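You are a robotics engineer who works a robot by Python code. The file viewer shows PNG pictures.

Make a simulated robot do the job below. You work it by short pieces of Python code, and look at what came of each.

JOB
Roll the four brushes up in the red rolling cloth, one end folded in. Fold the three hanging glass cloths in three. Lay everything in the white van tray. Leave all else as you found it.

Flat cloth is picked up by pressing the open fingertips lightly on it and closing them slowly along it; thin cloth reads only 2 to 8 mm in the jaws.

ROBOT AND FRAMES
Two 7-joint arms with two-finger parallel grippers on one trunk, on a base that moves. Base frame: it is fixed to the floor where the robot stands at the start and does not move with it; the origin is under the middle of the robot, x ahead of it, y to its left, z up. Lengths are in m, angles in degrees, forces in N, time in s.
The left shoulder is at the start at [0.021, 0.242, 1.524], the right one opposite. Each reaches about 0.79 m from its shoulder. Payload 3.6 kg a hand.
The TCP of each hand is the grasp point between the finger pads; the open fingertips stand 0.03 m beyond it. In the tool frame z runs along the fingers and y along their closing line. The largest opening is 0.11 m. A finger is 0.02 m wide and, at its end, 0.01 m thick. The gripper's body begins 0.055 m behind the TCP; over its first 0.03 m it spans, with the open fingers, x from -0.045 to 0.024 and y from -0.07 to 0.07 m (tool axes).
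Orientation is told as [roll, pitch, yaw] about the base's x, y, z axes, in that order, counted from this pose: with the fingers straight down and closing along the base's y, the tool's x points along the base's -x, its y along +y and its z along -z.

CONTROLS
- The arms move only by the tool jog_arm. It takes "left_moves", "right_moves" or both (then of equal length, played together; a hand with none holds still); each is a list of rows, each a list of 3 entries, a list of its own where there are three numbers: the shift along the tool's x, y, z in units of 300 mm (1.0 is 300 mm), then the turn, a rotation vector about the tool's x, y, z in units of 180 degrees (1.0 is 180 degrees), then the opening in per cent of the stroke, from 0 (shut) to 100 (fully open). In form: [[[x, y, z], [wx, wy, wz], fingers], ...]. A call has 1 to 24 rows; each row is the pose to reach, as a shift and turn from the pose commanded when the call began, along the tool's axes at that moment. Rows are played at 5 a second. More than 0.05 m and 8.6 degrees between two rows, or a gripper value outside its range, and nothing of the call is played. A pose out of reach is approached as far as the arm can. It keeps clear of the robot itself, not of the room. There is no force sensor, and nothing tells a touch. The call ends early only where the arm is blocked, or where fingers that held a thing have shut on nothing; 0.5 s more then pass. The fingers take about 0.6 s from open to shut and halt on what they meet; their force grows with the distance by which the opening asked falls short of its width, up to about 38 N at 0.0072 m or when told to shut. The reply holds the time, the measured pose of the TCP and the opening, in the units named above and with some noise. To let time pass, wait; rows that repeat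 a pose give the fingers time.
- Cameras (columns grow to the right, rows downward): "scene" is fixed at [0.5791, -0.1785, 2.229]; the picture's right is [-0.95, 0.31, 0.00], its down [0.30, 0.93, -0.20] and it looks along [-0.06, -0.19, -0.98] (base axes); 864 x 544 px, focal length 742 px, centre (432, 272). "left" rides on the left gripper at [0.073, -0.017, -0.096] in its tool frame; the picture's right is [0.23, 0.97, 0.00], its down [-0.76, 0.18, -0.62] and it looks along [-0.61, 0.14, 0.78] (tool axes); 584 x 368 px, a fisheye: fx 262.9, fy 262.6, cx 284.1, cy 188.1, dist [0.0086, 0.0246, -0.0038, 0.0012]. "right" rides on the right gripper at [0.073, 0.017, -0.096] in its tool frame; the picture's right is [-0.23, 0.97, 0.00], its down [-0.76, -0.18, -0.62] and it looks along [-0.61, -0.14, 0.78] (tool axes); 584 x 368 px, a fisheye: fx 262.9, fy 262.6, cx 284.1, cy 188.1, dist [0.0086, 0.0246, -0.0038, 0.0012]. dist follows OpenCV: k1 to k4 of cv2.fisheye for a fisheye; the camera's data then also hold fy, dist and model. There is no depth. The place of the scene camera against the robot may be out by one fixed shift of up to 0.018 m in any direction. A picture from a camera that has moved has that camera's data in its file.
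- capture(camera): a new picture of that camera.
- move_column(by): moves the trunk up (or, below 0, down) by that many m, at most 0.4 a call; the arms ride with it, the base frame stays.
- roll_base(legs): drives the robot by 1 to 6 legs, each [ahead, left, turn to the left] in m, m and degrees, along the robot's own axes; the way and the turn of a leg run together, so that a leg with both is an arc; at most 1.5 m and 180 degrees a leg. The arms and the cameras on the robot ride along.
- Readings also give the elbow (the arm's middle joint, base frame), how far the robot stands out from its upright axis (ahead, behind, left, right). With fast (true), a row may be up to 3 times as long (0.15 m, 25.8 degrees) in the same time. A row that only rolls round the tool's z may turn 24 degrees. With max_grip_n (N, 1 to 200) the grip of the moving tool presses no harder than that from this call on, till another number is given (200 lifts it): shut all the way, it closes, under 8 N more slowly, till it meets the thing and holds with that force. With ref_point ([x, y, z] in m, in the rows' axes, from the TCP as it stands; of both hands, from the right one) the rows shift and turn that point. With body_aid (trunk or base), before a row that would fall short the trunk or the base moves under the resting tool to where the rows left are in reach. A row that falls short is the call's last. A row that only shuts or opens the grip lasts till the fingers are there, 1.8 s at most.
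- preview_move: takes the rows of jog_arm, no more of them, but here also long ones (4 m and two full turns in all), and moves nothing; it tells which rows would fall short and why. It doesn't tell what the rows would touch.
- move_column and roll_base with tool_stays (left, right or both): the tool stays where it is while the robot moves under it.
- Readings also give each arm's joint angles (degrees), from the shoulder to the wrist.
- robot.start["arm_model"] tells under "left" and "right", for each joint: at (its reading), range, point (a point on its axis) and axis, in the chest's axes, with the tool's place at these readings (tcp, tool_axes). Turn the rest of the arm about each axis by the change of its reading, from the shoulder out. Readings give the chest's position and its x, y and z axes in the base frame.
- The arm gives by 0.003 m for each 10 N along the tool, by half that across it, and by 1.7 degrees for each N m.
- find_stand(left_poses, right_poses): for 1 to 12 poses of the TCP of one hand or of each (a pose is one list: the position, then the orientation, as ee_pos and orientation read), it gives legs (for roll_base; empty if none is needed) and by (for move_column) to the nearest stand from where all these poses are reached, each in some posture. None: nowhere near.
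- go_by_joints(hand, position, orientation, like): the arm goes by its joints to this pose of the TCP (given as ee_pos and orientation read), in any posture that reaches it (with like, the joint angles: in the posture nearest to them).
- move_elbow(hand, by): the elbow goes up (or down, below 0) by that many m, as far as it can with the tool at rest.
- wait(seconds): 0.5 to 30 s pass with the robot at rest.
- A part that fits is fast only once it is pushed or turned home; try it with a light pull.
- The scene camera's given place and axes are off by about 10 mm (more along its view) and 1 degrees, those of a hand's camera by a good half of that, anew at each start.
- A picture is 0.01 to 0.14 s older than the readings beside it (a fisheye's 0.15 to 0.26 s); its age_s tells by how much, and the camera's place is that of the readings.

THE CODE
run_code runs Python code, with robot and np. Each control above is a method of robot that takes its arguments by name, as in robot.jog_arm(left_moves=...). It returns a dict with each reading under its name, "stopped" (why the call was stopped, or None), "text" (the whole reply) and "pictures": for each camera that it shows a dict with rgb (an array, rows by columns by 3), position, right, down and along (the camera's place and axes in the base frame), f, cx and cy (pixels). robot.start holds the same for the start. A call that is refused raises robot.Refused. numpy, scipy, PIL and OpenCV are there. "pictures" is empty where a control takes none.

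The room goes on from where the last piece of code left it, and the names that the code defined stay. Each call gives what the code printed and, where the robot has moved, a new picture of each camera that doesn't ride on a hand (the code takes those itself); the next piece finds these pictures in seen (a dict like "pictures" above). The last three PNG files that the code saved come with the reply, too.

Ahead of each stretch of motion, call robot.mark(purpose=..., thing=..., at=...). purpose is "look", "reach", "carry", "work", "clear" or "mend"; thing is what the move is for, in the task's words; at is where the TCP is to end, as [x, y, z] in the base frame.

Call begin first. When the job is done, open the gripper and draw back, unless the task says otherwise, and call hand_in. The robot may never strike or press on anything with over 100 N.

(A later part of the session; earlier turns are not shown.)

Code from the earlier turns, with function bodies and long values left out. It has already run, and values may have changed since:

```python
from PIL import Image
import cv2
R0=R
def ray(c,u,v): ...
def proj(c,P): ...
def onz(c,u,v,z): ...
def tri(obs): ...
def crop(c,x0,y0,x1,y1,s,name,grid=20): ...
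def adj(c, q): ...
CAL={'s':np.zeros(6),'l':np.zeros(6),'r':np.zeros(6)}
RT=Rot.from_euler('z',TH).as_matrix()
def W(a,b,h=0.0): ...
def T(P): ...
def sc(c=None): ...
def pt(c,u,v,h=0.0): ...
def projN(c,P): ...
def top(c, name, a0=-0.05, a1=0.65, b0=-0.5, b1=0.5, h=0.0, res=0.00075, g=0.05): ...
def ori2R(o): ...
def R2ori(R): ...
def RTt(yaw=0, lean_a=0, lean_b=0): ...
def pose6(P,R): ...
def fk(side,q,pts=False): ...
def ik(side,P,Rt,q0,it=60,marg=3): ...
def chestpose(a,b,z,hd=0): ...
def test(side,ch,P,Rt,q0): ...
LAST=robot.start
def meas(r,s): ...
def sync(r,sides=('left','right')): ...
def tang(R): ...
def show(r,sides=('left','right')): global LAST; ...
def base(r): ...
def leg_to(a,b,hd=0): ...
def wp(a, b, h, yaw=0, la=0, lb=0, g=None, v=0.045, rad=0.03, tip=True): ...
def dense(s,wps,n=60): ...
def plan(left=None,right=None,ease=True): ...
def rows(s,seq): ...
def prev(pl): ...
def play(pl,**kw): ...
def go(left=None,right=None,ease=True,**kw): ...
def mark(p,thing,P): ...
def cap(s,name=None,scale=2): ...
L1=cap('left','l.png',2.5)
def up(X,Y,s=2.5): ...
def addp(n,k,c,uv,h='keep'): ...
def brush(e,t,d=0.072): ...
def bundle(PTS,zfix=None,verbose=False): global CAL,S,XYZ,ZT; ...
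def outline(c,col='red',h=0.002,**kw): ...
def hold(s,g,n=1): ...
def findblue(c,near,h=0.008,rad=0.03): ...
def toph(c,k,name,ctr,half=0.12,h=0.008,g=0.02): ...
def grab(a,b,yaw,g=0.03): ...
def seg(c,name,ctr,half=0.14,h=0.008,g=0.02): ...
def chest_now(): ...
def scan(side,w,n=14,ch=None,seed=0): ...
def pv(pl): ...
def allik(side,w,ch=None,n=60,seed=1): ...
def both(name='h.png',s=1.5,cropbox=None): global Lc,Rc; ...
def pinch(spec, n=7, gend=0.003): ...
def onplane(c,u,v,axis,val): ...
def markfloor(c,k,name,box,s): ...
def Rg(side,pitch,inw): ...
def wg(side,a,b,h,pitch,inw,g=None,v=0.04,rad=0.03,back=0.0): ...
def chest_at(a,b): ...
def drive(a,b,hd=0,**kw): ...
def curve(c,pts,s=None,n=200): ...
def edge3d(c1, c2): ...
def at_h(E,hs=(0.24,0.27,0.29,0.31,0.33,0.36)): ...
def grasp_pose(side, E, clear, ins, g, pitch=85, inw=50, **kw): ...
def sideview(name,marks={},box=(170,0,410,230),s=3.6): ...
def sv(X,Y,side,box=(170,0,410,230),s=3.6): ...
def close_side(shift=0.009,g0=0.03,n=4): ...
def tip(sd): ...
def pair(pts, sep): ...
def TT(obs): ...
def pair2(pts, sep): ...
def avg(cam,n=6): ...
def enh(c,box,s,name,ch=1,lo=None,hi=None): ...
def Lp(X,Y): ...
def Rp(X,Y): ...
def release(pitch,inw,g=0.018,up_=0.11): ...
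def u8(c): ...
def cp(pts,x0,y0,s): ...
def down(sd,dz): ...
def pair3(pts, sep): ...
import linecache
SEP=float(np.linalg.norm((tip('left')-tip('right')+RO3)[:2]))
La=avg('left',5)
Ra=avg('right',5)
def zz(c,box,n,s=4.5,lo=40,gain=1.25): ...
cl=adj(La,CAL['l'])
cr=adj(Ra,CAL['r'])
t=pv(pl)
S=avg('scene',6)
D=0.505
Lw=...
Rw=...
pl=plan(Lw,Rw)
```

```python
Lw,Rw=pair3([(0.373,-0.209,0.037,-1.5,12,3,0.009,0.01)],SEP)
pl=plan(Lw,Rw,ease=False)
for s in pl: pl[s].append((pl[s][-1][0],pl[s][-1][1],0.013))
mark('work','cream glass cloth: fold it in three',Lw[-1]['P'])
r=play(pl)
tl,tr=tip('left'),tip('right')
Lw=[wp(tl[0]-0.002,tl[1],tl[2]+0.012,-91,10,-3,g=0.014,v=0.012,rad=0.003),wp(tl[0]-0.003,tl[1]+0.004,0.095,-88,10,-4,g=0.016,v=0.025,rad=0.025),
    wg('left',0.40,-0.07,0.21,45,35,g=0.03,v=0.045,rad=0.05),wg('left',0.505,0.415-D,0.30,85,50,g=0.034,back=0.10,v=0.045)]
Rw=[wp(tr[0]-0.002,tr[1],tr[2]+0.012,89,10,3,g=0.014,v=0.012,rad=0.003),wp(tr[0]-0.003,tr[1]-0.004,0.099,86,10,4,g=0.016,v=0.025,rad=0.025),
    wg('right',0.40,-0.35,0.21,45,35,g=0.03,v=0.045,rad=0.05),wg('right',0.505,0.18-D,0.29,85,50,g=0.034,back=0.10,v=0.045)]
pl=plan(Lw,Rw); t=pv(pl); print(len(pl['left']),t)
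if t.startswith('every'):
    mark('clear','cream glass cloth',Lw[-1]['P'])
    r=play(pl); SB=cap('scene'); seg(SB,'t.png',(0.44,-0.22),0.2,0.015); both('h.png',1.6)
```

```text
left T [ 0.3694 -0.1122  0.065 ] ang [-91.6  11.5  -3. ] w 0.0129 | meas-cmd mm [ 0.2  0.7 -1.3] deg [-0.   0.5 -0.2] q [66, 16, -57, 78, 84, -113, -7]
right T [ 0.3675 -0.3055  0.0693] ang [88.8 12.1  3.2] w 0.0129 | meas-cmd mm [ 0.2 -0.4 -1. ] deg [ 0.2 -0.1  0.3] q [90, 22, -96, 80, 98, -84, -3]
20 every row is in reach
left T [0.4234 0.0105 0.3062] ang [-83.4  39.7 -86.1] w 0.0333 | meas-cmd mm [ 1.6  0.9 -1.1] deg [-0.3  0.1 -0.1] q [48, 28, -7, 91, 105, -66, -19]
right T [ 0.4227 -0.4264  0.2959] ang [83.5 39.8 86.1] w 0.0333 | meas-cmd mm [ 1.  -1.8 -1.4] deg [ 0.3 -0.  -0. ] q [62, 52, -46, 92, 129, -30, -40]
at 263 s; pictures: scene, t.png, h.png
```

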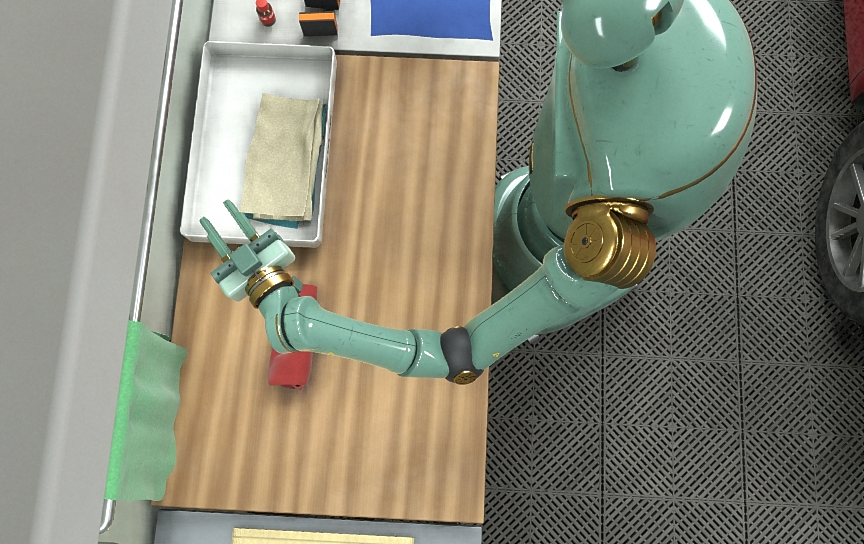

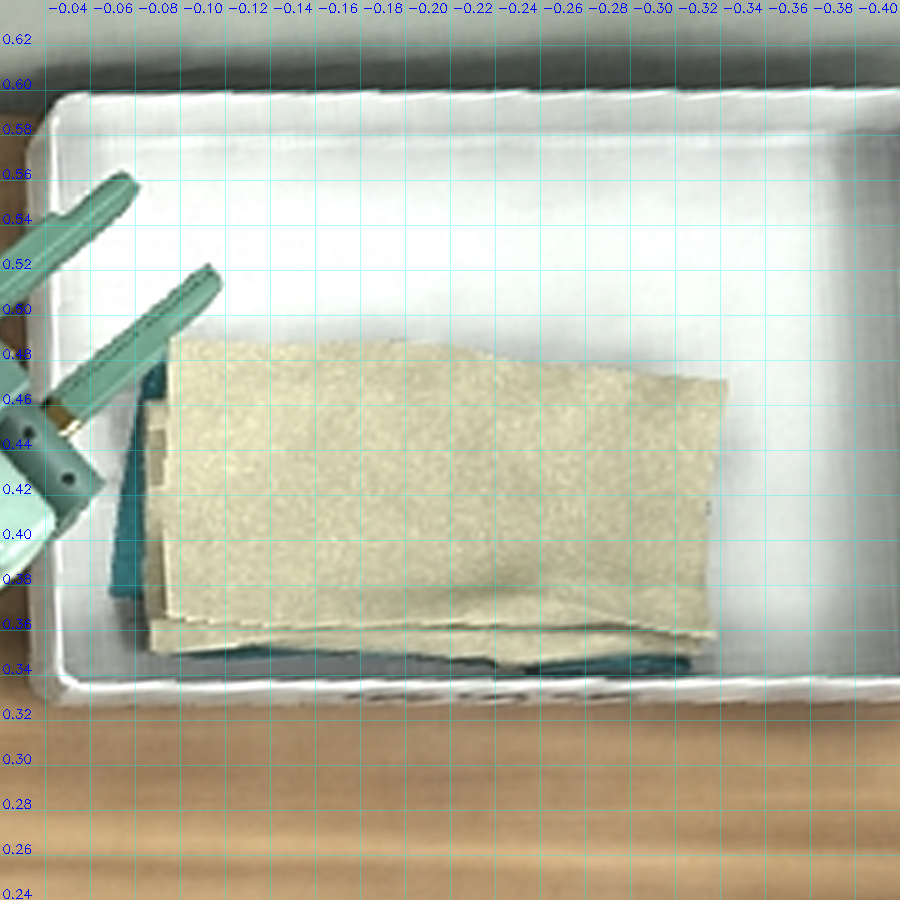

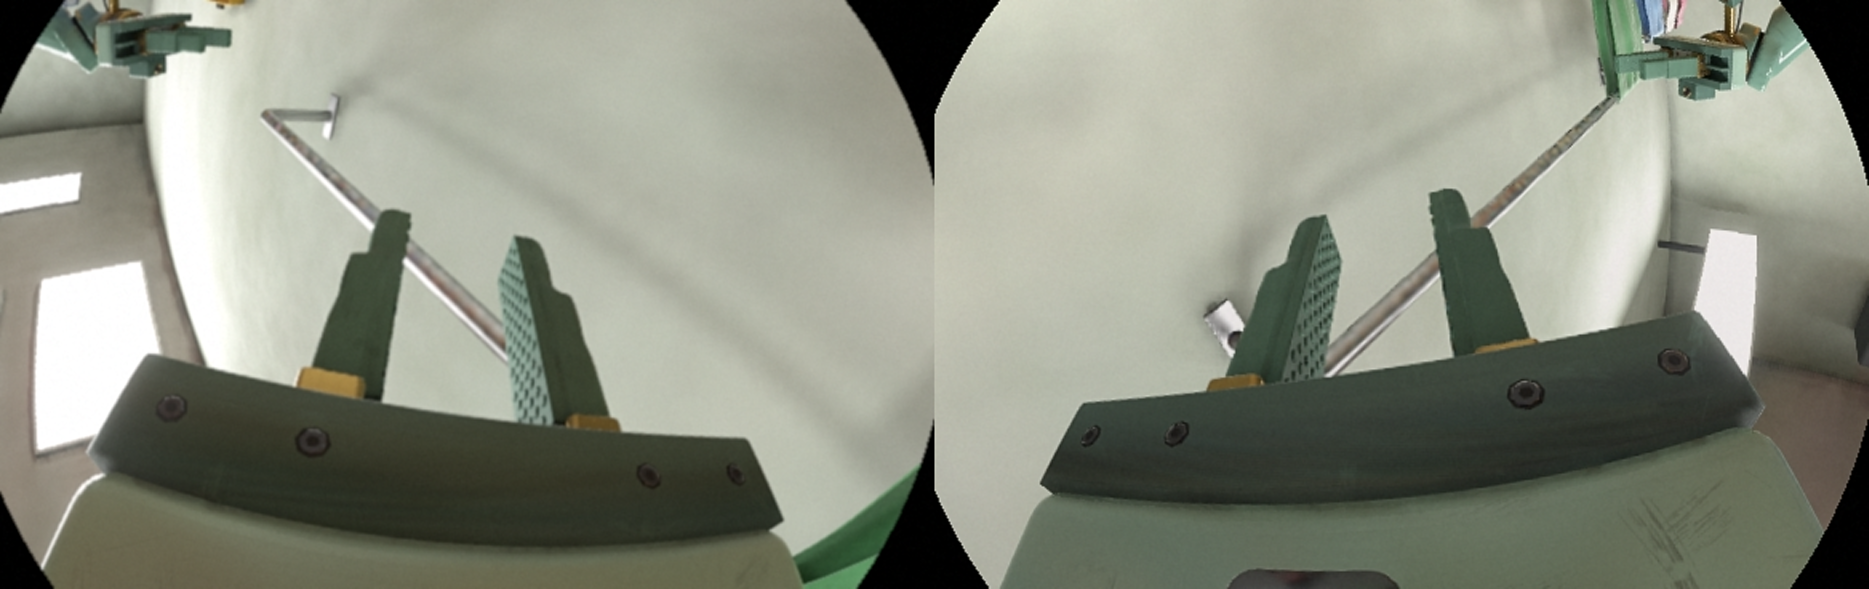

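```python
Ra=avg('right',6)
zz(Ra,(390,0,540,110),'r.png',8,0,1.0)
cr=adj(Ra,CAL['r'])
for X,Y in [(1650,20),(1675,15),(1620,95),(1660,38)]:
    o,d=ray(cr,*up(X-934.4,Y,1.6)); o=T(o); d=RT.T@d; print(np.round(o,3),np.round(d,3),[np.round(o+d*(a-o[0])/d[0],2) for a in (0.45,0.51,0.59)])
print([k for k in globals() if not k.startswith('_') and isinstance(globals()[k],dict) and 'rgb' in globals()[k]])
print(LAST.get('left_elbow'), T(LAST['left_elbow']) if 'left_elbow' in LAST else list(LAST.keys()))
```

```text
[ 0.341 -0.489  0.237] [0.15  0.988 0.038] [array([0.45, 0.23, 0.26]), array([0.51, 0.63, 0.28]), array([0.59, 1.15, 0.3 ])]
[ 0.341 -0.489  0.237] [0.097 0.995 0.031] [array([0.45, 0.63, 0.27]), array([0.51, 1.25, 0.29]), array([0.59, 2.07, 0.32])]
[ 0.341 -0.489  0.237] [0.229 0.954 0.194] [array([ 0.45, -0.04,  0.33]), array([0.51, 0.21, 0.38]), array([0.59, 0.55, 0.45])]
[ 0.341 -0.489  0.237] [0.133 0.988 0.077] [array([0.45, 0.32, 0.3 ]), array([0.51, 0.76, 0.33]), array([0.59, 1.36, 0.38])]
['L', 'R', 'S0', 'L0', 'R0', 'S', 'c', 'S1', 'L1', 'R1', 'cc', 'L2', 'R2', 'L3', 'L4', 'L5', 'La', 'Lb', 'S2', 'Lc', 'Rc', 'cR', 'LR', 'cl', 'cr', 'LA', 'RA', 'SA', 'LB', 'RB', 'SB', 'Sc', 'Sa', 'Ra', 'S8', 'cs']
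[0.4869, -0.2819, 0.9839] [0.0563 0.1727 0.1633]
at 263 s; pictures: r.png
```

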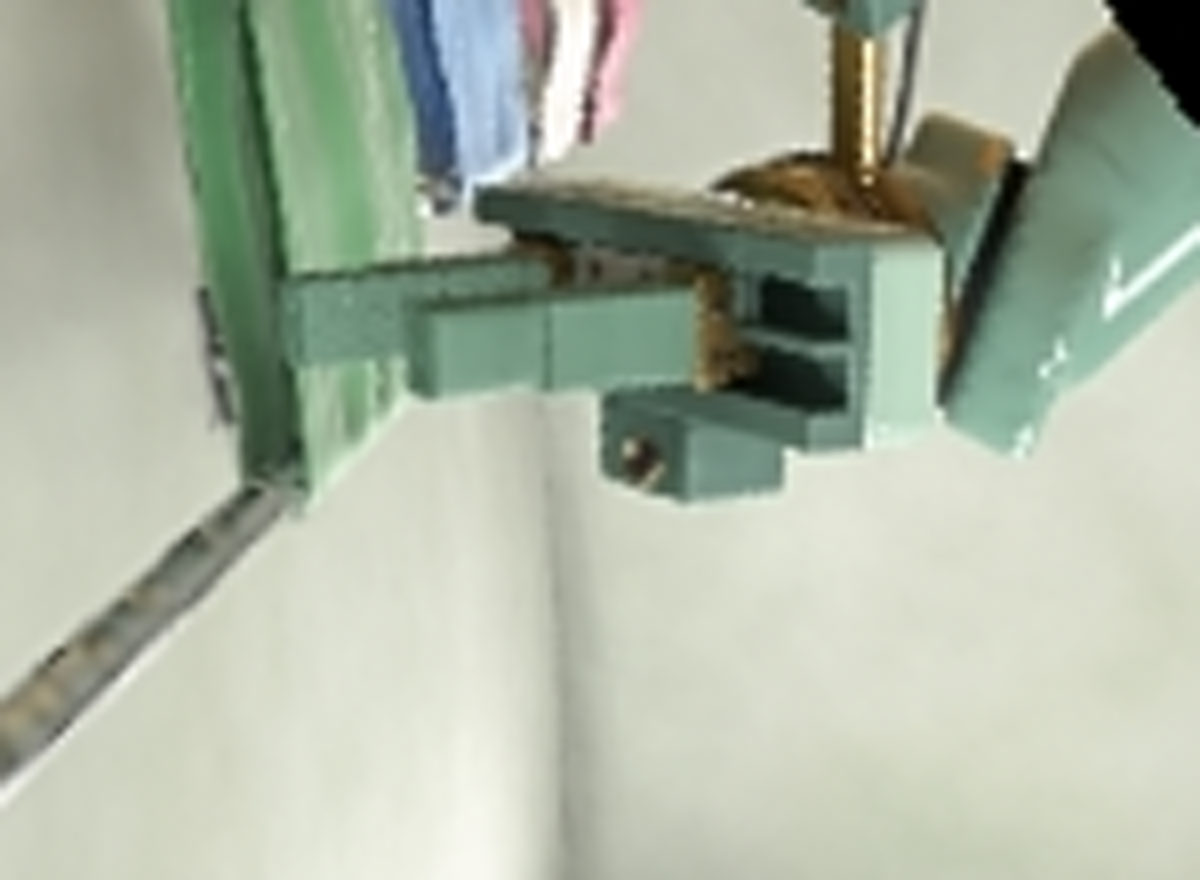

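```python
ims=[]
for k in ['L0','R0','L1','R1','LA','RA']:
    c=globals()[k]; print(k,c['rgb'].shape,np.round(T(c['position']),2),np.round(RT.T@np.array(c['along']),2))
    if c['rgb'].shape[1]==584: ims.append(np.clip(c['rgb'],0,255).astype(np.uint8))
Image.fromarray(cv2.resize(np.vstack([np.hstack(ims[i:i+2]) for i in range(0,len(ims)-1,2)]),None,fx=1.3,fy=1.3)).save('a.png')
Image.fromarray(cv2.resize(robot.start['pictures']['scene']['rgb'],None,fx=1.6,fy=1.6)).save('s.png')
```

```text
L0 (368, 584, 3) [-0.24  0.34  0.33] [ 0.51  0.35 -0.78]
R0 (368, 584, 3) [-0.21  0.05  0.32] [ 0.62  0.09 -0.78]
L1 (368, 584, 3) [0.04 0.02 0.33] [ 0.6   0.14 -0.79]
R1 (368, 584, 3) [-0.04 -0.26  0.32] [ 0.61 -0.14 -0.78]
LA (368, 584, 3) [ 0.34 -0.    0.25] [ 0.66 -0.51  0.55]
RA (368, 584, 3) [ 0.34 -0.54  0.25] [0.66 0.51 0.55]
at 263 s; pictures: a.png, s.png
```

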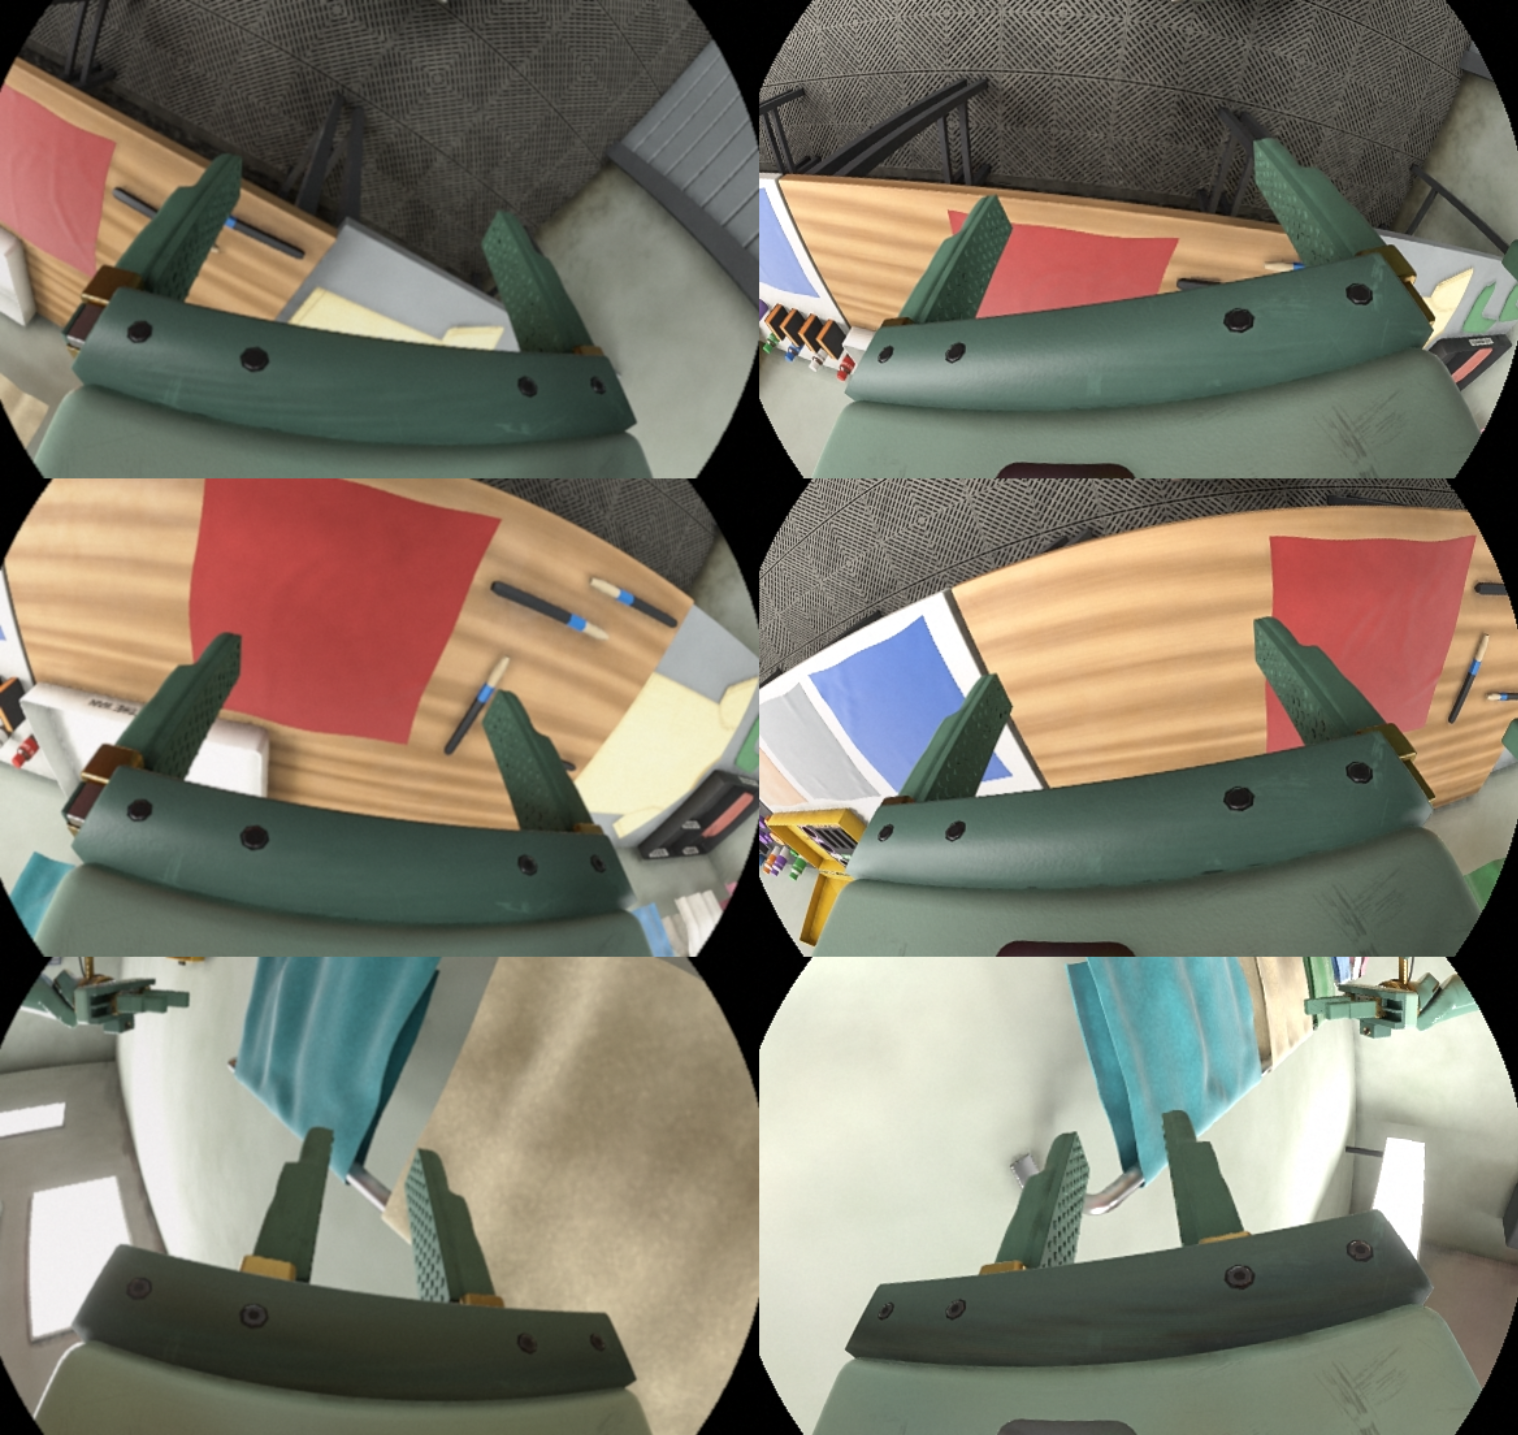

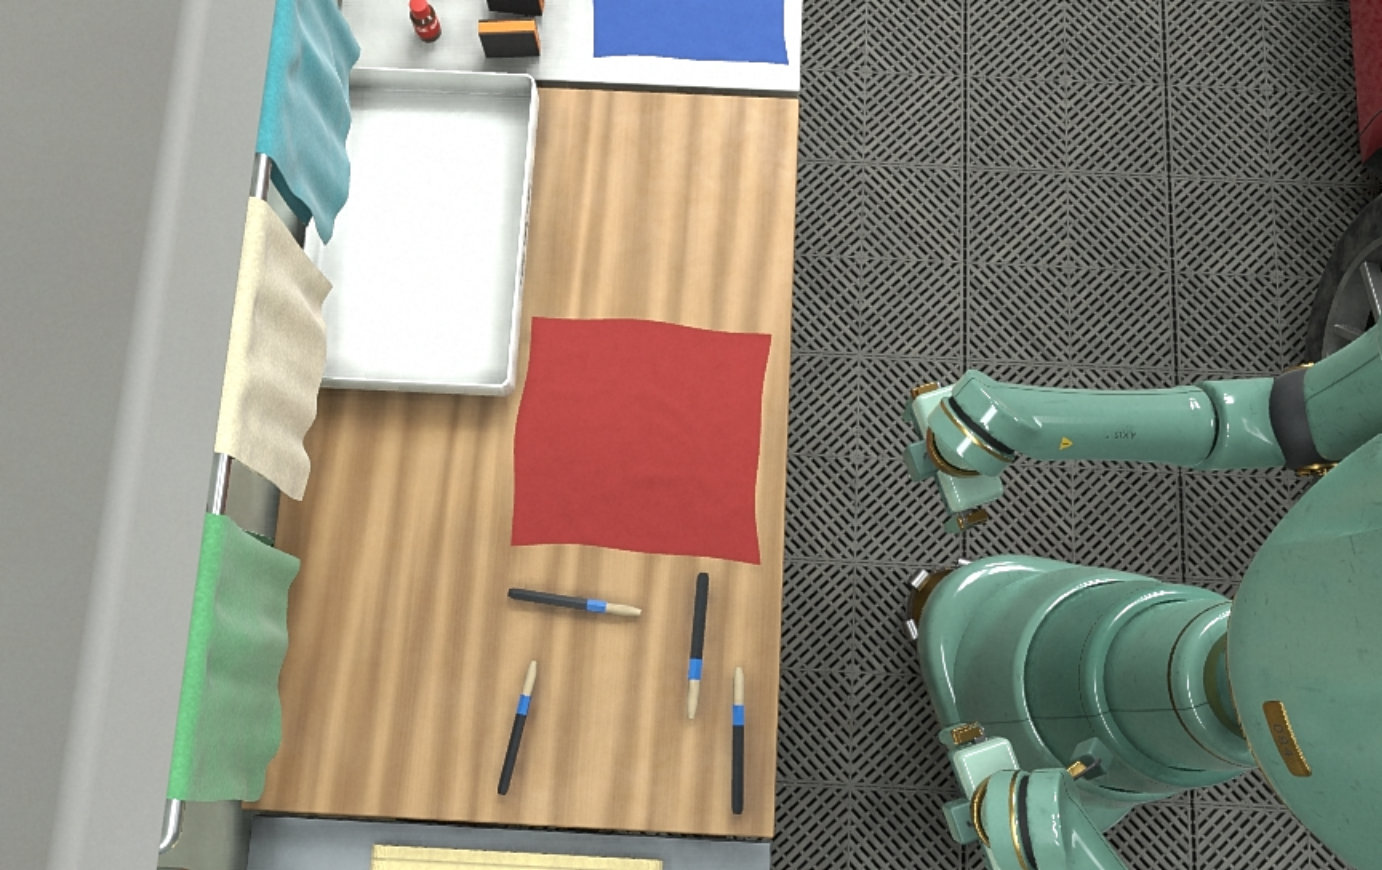

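```python
c1=adj(L1,CAL['l']); c0=adj(R0,CAL['r'])
for X,Y in [(636,908),(660,902),(678,900),(715,890),(733,885)]:
    print([np.round(onplane(c1,X/1.3,(Y-478.4)/1.3,0,a),2) for a in (0.45,0.52)])
print('case',[np.round(pt(c1,X/1.3,(Y-478.4)/1.3,h),2) for X,Y,h in [(710,770,0.0),(640,852,0.0),(720,850,0.06),(745,770,0.06)]])
print(TT([(c1,712/1.3,(770-478.4)/1.3),(c0,(1440-759)/1.3,340/1.3)]))
zz(L1,(430,180,584,368),'a.png',5,0,1.0); zz(R0,(480,160,584,330),'b.png',5,0,1.0)
```

```text
[array([0.45, 0.61, 0.2 ]), array([0.52, 0.71, 0.17])]
[array([0.45, 0.7 , 0.19]), array([0.52, 0.81, 0.17])]
[array([0.45, 0.77, 0.2 ]), array([0.52, 0.9 , 0.18])]
[array([0.45, 0.96, 0.2 ]), array([0.52, 1.12, 0.17])]
[array([0.45, 1.09, 0.2 ]), array([0.52, 1.27, 0.17])]
case [array([0.25, 0.83, 0.  ]), array([0.57, 0.9 , 0.  ]), array([0.49, 1.25, 0.06]), array([0.19, 0.84, 0.06])]
(array([ 0.2987,  1.0293, -0.0685]), [0.0067, 0.0067])
at 263 s; pictures: a.png, b.png
```

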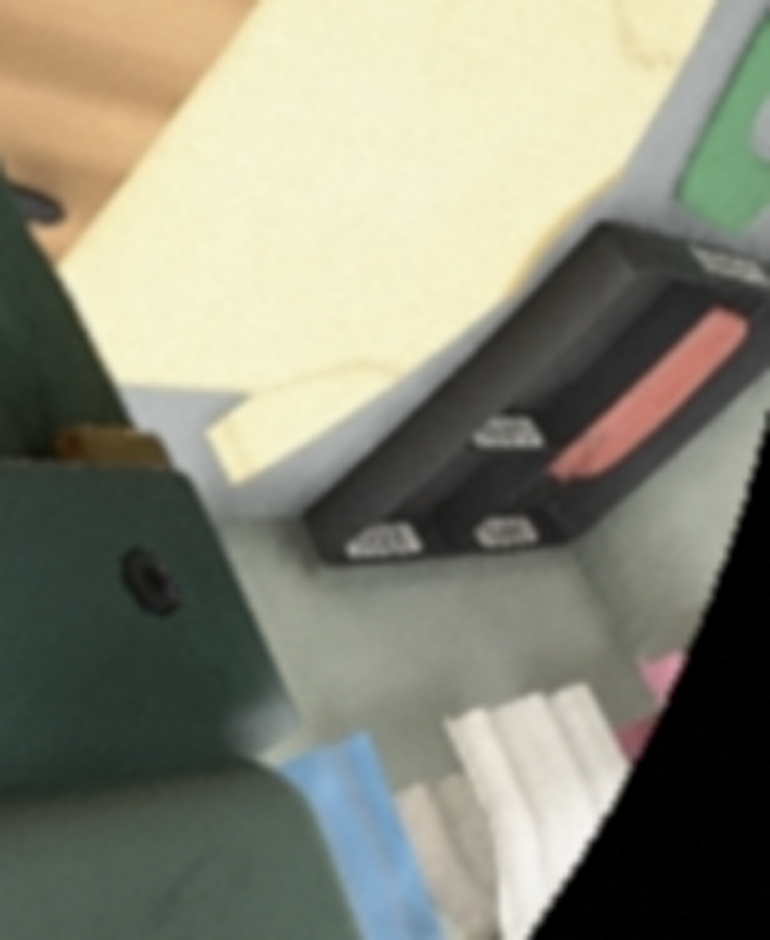

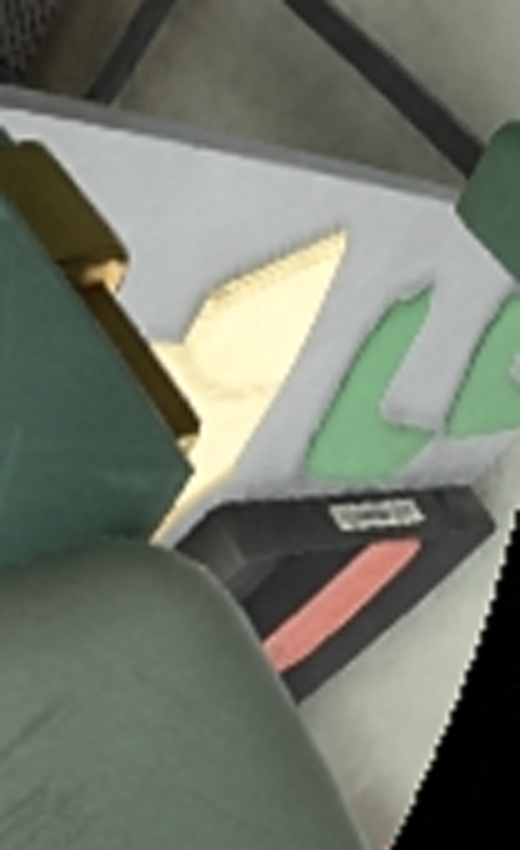

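```python
mark('reach','green glass cloth',W(0.423,0.515,0.306))
r=drive(-0.217,0.294,0)
print(tip('left'),tip('right'))
Lc=avg('left',4); Rc=avg('right',4); Sa=avg('scene',4)
crop(u8(Lc),165,0,345,180,7,'l.png',10); crop(u8(Rc),235,0,415,180,7,'r.png',10)
Image.fromarray(cv2.resize(np.hstack([u8(Lc)['rgb'],u8(Rc)['rgb']]),None,fx=1.6,fy=1.6,interpolation=cv2.INTER_CUBIC)).save('h.png')
```

```text
left T [0.4233 0.5079 0.3058] ang [-83.4  39.4 -86.1] w 0.0333 | meas-cmd mm [0. 0. 0.] deg [0. 0. 0.] q [48, 28, -7, 91, 105, -66, -19]
right T [0.4204 0.0716 0.2957] ang [83.3 40.2 86. ] w 0.0333 | meas-cmd mm [0. 0. 0.] deg [0. 0. 0.] q [62, 52, -46, 92, 129, -30, -40]
base T [-0.2166  0.2929] hd 0.2 chest [-0.1604  0.2886  0.3627] 1.1833 out [0.68, 0.29, 0.45, 0.55] t 266.5
[0.4423 0.4847 0.3042] [0.4397 0.0945 0.2941]
at 267 s; pictures: scene, l.png, r.png, h.png
```

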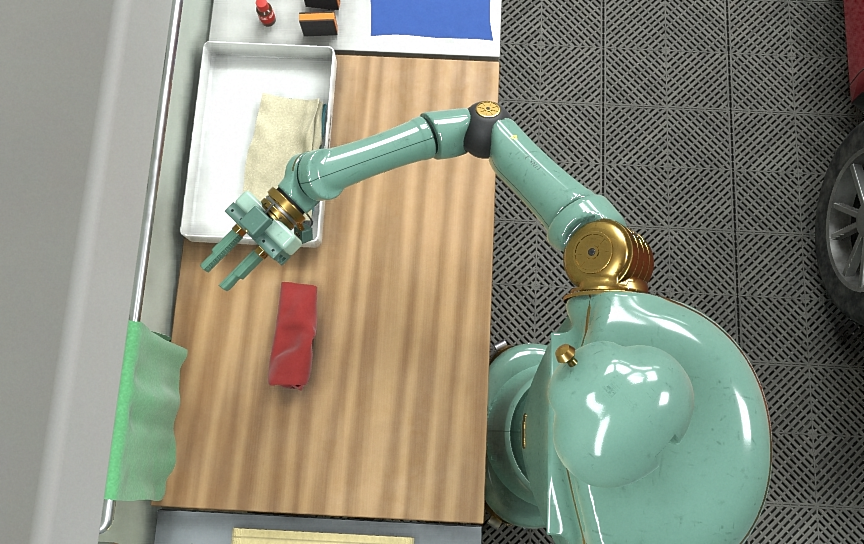

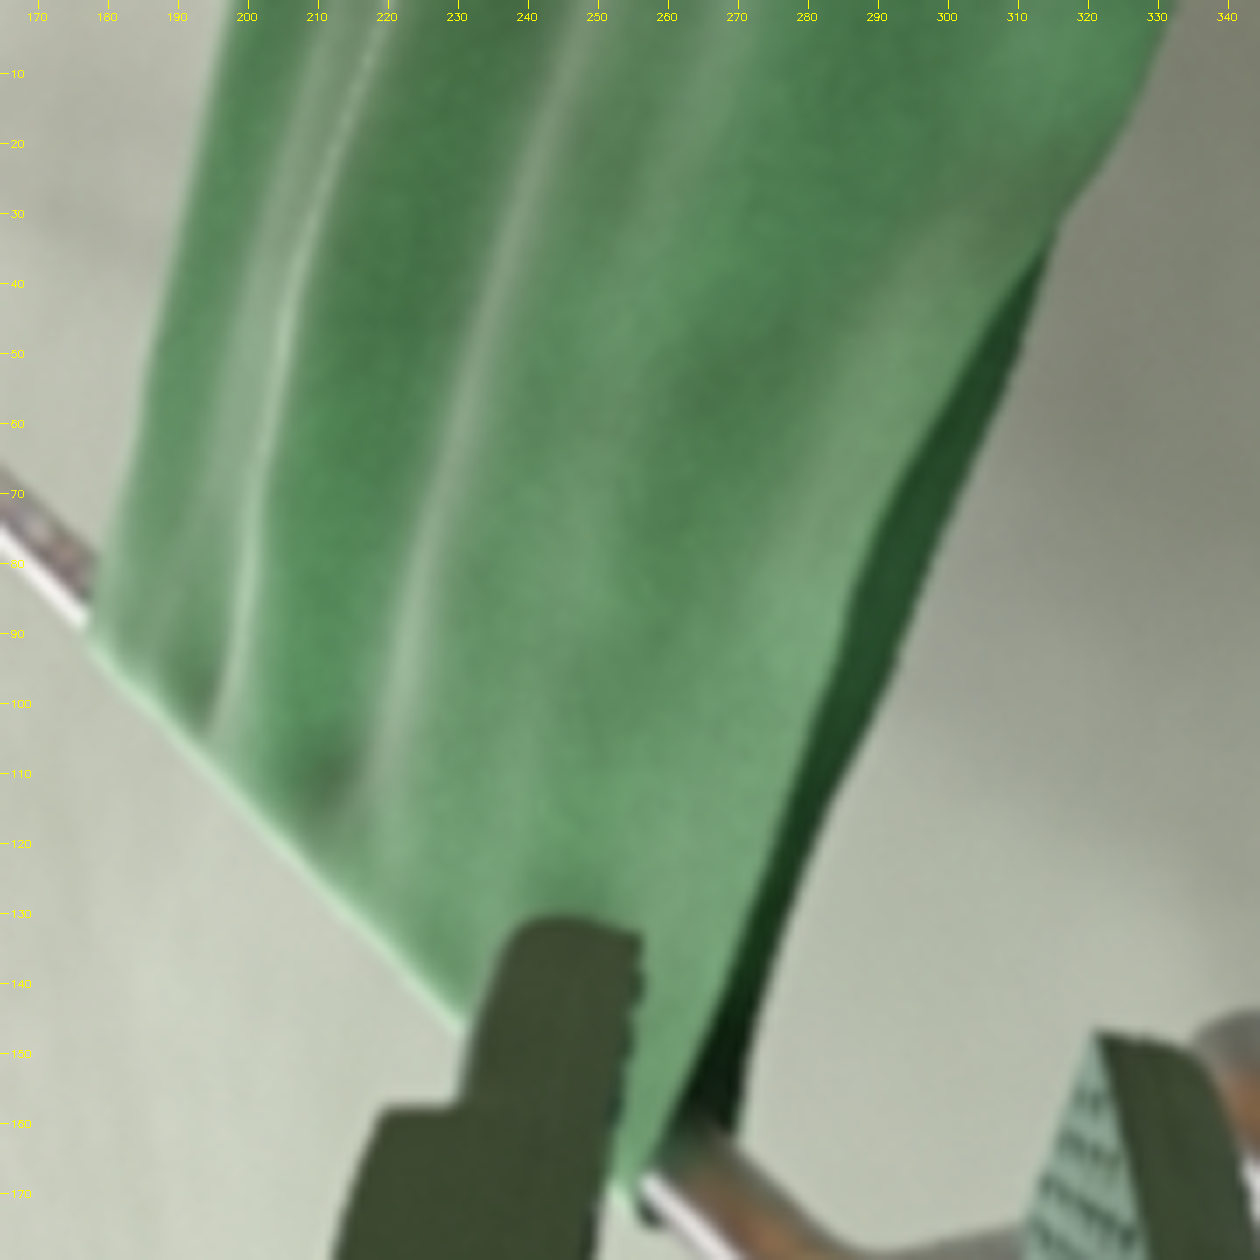

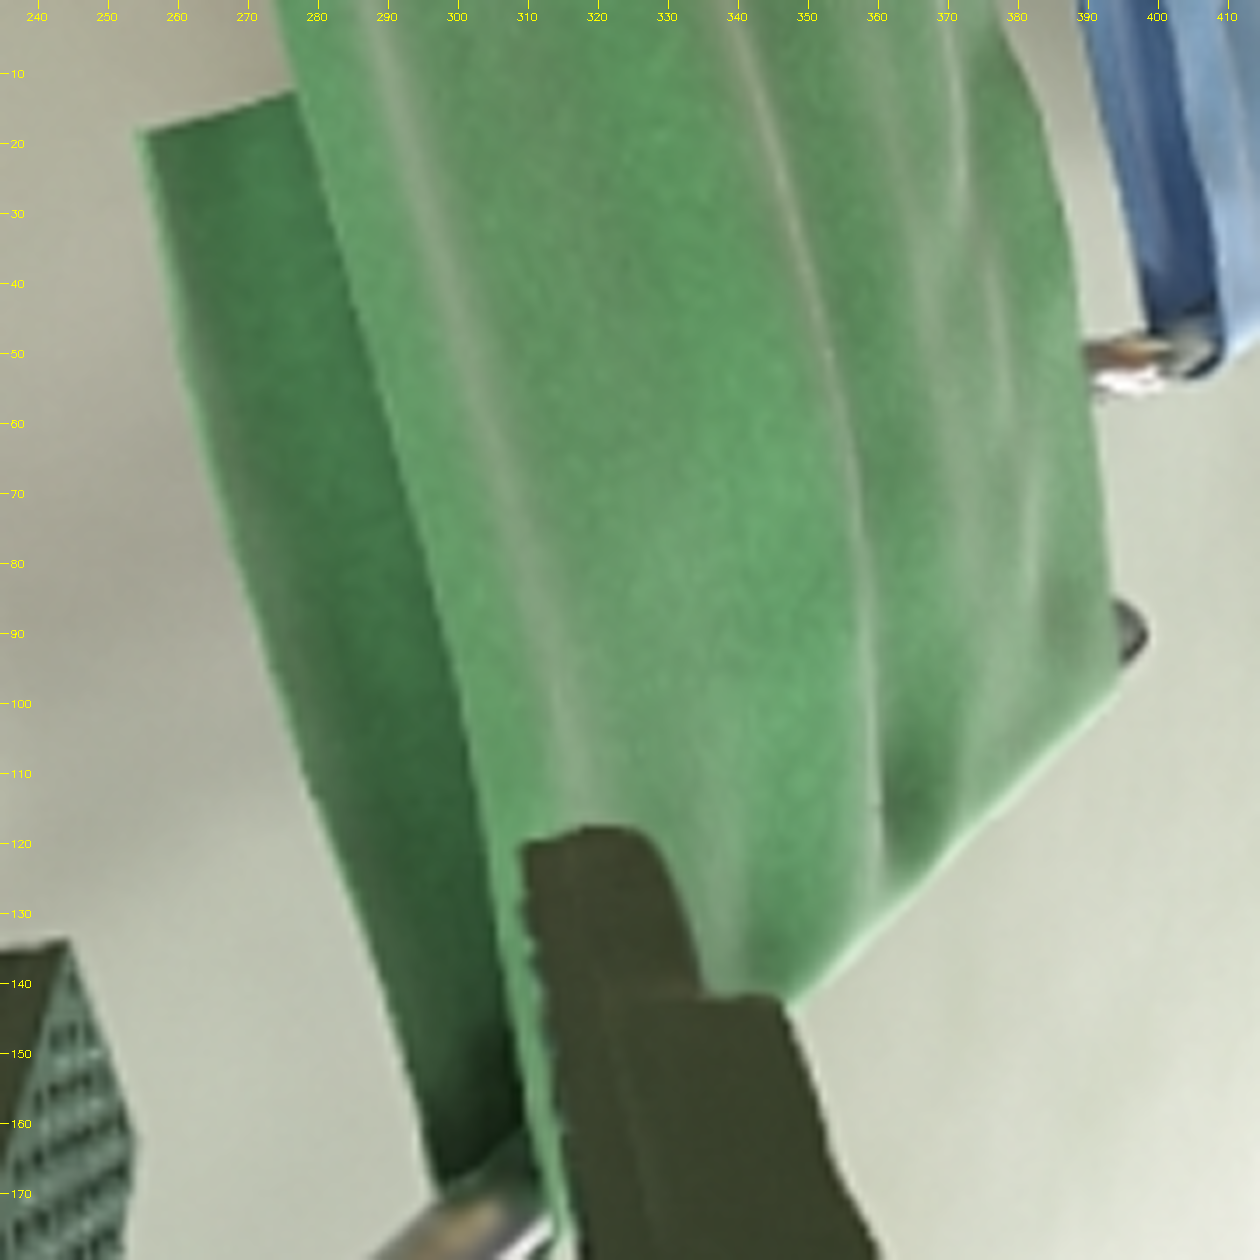

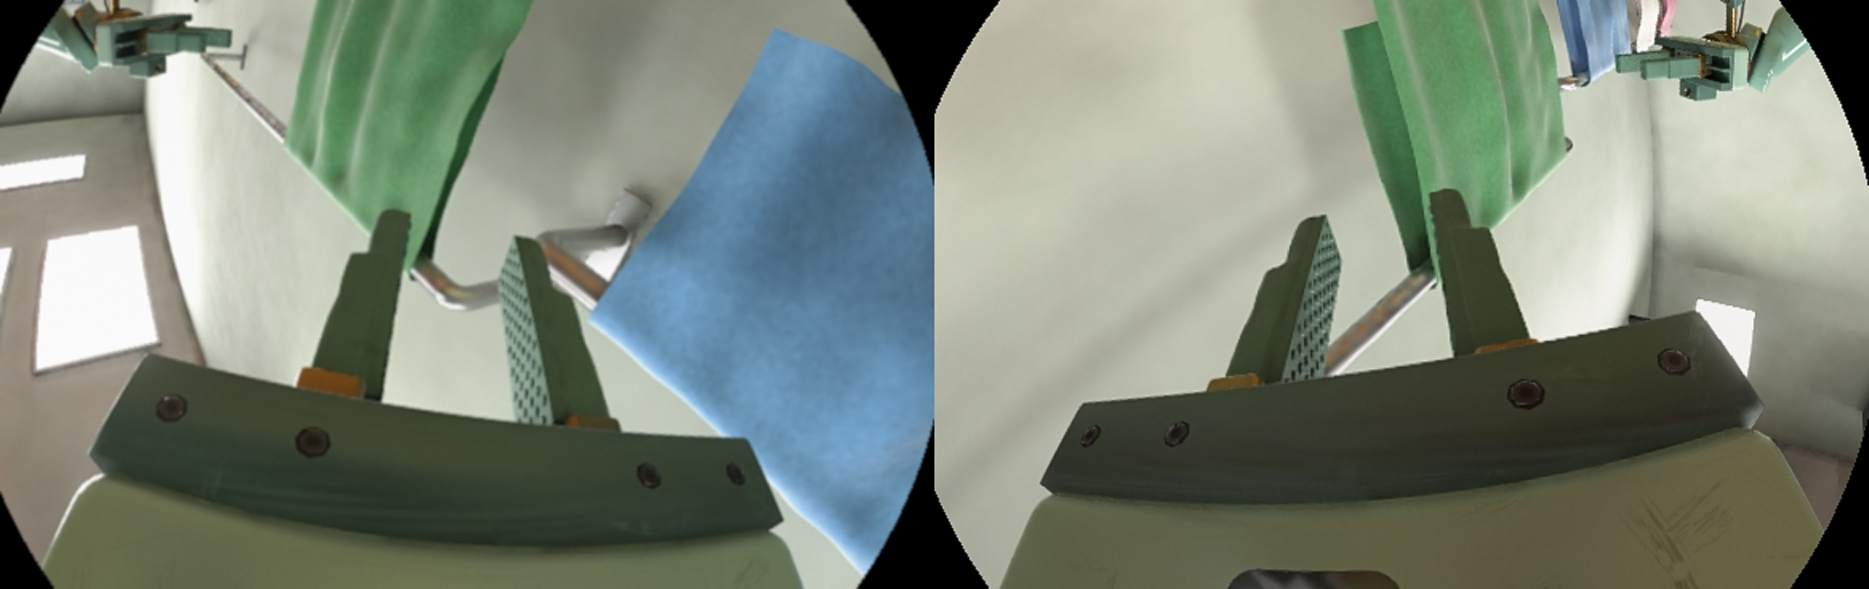

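```python
cl=adj(Lc,CAL['l']); cr=adj(Rc,CAL['r']); Sc=sc(Sa)
L_lf=curve(cl,cp([(640,1170),(700,1040),(750,900),(800,750),(850,600),(900,480),(970,360),(1050,250),(1120,140),(1170,10)],165,0,7))
L_lb=curve(cl,cp([(738,1120),(755,1000),(790,900),(840,780),(895,670),(940,550),(1000,410),(1050,255)],165,0,7))
L_rf=curve(cl,cp([(90,640),(110,530),(140,410),(170,270),(200,130),(232,3)],165,0,7))
R_rf=curve(cr,cp([(530,1150),(510,1000),(485,850),(462,700),(425,540),(385,380),(340,220),(275,3)],235,0,7))
R_rb=curve(cr,cp([(435,1180),(400,1050),(355,900),(300,760),(240,560),(185,380),(140,135)],235,0,7))
R_lf=curve(cr,cp([(1120,680),(1108,550),(1092,420),(1075,270),(1045,130),(995,3)],235,0,7))
S_lf=curve(Sc,cp([(70,797),(100,798),(180,803),(245,800),(290,801)],90,300,4))
S_rf=curve(Sc,cp([(200,88),(245,125),(322,165),(390,198)],90,300,4))
print('left  L+R',at_h(edge3d(L_lf,R_lf)))
print('left  L+S',at_h(edge3d(L_lf,S_lf)))
print('left  R+S',at_h(edge3d(R_lf,S_lf)))
print('right R+L',at_h(edge3d(R_rf,L_rf)))
print('right R+S',at_h(edge3d(R_rf,S_rf)))
print('right L+S',at_h(edge3d(L_rf,S_rf)))
for nm,(o,Dd),b in (('left back',L_lb,0.41),('left back',L_lb,0.40),('left back',L_lb,0.39),('right back',R_rb,0.172),('right back',R_rb,0.165)):
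    E=np.array([o+d*(b-o[1])/d[1] for d in Dd]); print(nm,b,at_h(E), 'end',np.round(E[-1],4))
for a in (0.49,0.5,0.51): print(a,np.round(onplane(Sc,*cp([(390,198)],90,300,4)[0],0,a),4),np.round(onplane(Sc,*cp([(290,801)],90,300,4)[0],0,a),4))
print('blue top corner',TT([(cl,*up(590,318,1.6)),(cr,*cp([(1222,365)],235,0,7)[0])]),'rail2 bend',TT([(cl,*up(545,245,1.6)),(cr,*cp([(1195,350)],235,0,7)[0])]))
print('rail1 bend',TT([(cl,*up(452,298,1.6)),(cr,*cp([(1135,632)],235,0,7)[0])]))
print('back corner',TT([(cr,*cp([(140,135)],235,0,7)[0]),(Sc,*cp([(325,150)],90,300,4)[0])]))
for a in (0.49,0.51): print('blue bottom',np.round(onplane(cl,*up(777,29,1.6),0,a),3))
```

```text
left  L+R h0.24:(0.5022,0.4194)  h0.27:(0.4977,0.4139)  h0.29:(0.4972,0.4125)  h0.31:(0.4982,0.4115)  h0.33:(0.4988,0.4106)  h0.36:(0.4990,0.4081)
left  L+S h0.24:(0.5038,0.4179)  h0.27:(0.4965,0.4149)  h0.29:(0.4963,0.4135)  h0.31:(0.4974,0.4122)  h0.33:(0.4987,0.4107)  h0.36:(0.4997,0.4074)
left  R+S h0.24:(0.5016,0.4179)  h0.27:(0.4981,0.4151)  h0.29:(0.4977,0.4137)  h0.31:(0.4985,0.4123)  h0.33:(0.4988,0.4107)  h0.36:(0.4987,0.4074)
right R+L h0.24:(0.4992,0.1874)  h0.27:(0.4994,0.1860)  h0.29:(0.4998,0.1849)  h0.31:(0.5003,0.1830)  h0.33:(0.5008,0.1800)  h0.36:(0.5009,0.1747)
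right R+S h0.24:(0.4983,0.1864)  h0.27:(0.4984,0.1849)  h0.29:(0.4987,0.1837)  h0.31:(0.4996,0.1822)  h0.33:(0.5012,0.1804)  h0.36:(0.5022,0.1762)
right L+S h0.24:(0.4999,0.1857)  h0.27:(0.5002,0.1842)  h0.29:(0.5007,0.1828)  h0.31:(0.5008,0.1817)  h0.33:(0.5004,0.1807)  h0.36:(0.4996,0.1780)
left back 0.41 h0.27:(0.5128,0.4100)  h0.29:(0.5115,0.4100)  h0.31:(0.5087,0.4100)  h0.33:(0.5065,0.4100)  h0.36:(0.5092,0.4100) end [0.5127 0.41   0.2405]
left back 0.4 h0.27:(0.5238,0.4000)  h0.29:(0.5224,0.4000)  h0.31:(0.5201,0.4000)  h0.33:(0.5175,0.4000)  h0.36:(0.5182,0.4000) end [0.5235 0.4    0.2406]
left back 0.39 h0.27:(0.5347,0.3900)  h0.29:(0.5332,0.3900)  h0.31:(0.5315,0.3900)  h0.33:(0.5285,0.3900)  h0.36:(0.5271,0.3900) end [0.5342 0.39   0.2407]
right back 0.172 h0.24:(0.5160,0.1720)  h0.27:(0.5191,0.1720)  h0.29:(0.5200,0.1720)  h0.31:(0.5203,0.1720)  h0.33:(0.5189,0.1720)  h0.36:(0.5200,0.1720) end [0.5117 0.172  0.2198]
right back 0.165 h0.24:(0.5084,0.1650)  h0.27:(0.5114,0.1650)  h0.29:(0.5123,0.1650)  h0.31:(0.5122,0.1650)  h0.33:(0.5113,0.1650)  h0.36:(0.5125,0.1650) end [0.5043 0.165  0.2206]
0.49 [0.49   0.1909 0.2116] [0.49   0.4176 0.2383]
0.5 [0.5    0.1883 0.1817] [0.5    0.4207 0.209 ]
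0.51 [0.51   0.1856 0.1517] [0.51   0.4238 0.1797]
blue top corner (array([0.5006, 0.5192, 0.3253]), [0.0006, 0.0006]) rail2 bend (array([0.4973, 0.4843, 0.3124]), [0.0034, 0.0034])
rail1 bend (array([0.507 , 0.4388, 0.3776]), [0.0009, 0.0009])
back corner (array([0.515 , 0.1746, 0.2197]), [0.0004, 0.0004])
blue bottom [0.49  0.534 0.192]
blue bottom [0.51  0.529 0.186]
at 267 s; pictures: none, as the robot has not moved
```

```python
EL=(0.4976,0.4124,0.298); ER=(0.4997,0.1848,0.288)
def bodyclear(P,Rm):
    pts=np.array([[x,y,z] for x in np.linspace(-0.045,0.024,8) for y in (-0.07,0.07) for z in (-0.055,-0.07,-0.085,-0.11)])
    Q=np.array([T(P+Rm@p) for p in pts])
    r2=np.array([[0.509,b,0.319] for b in np.linspace(0.49,0.7,43)]+[[a,0.48,0.319] for a in np.linspace(0.515,0.6,18)])
    r1=np.array([[0.513,b,0.377] for b in np.linspace(0.1,0.44,69)]+[[a,0.447,0.377] for a in np.linspace(0.515,0.6,18)])
    d=lambda r:np.linalg.norm(Q[:,None]-r[None],axis=2).min()-0.008
    return round(d(r1),3),round(d(r2),3),round(0.495-Q[Q[:,1]>0.51][:,0].max(),3) if (Q[:,1]>0.51).any() else None
for inw in (50,42,38,35):
    w=grasp_pose('left',EL,0.004,0.018,0.03,inw=inw); print(inw,bodyclear(w['P'],w['R']))
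Lw=[grasp_pose('left',EL,0.005,-0.014,0.03,inw=38,v=0.03)]; Rw=[grasp_pose('right',ER,0.005,-0.014,0.03,inw=46,v=0.03)]
pl=plan(Lw,Rw); t=pv(pl); print(len(pl['left']),t,[bodyclear(*q[:2]) for q in pl['left']])
```

```text
50 (np.float64(0.058), np.float64(0.0), np.float64(0.001))
42 (np.float64(0.06), np.float64(0.012), np.float64(0.015))
38 (np.float64(0.061), np.float64(0.018), np.float64(0.033))
35 (np.float64(0.062), np.float64(0.023), np.float64(0.039))
5 every row is in reach [(np.float64(0.149), np.float64(0.056), np.float64(0.047)), (np.float64(0.131), np.float64(0.052), np.float64(0.043)), (np.float64(0.114), np.float64(0.048), np.float64(0.04)), (np.float64(0.097), np.float64(0.045), np.float64(0.036)), (np.float64(0.089), np.float64(0.043), np.float64(0.034))]
at 267 s; pictures: scene
```

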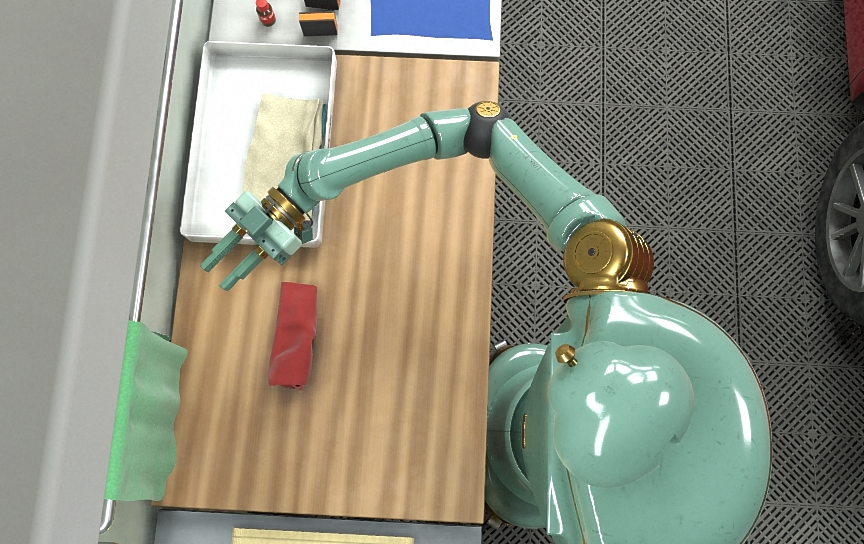

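```python
mark('reach','green glass cloth',Lw[-1]['P'])
r=play(pl)
Lc,Rc=sideview('v.png',{'left':[EL],'right':[ER]})
Image.fromarray(cv2.resize(np.hstack([Lc['rgb'],Rc['rgb']]),None,fx=1.6,fy=1.6,interpolation=cv2.INTER_CUBIC)).save('h.png')
```

```text
left T [0.4568 0.4313 0.3014] ang [-82.2  51.8 -84.2] w 0.0301 | meas-cmd mm [-0.1 -0.3 -0.2] deg [-0.3 -0.2  0. ] q [50, 17, -14, 94, 70, -54, -3]
right T [0.4617 0.1605 0.2918] ang [83.2 43.8 85. ] w 0.0301 | meas-cmd mm [-0.4  0.4  0.5] deg [-0.3 -0.1  0. ] q [77, 42, -68, 87, 104, -13, -21]
at 268 s; pictures: scene, v.png, h.png
```

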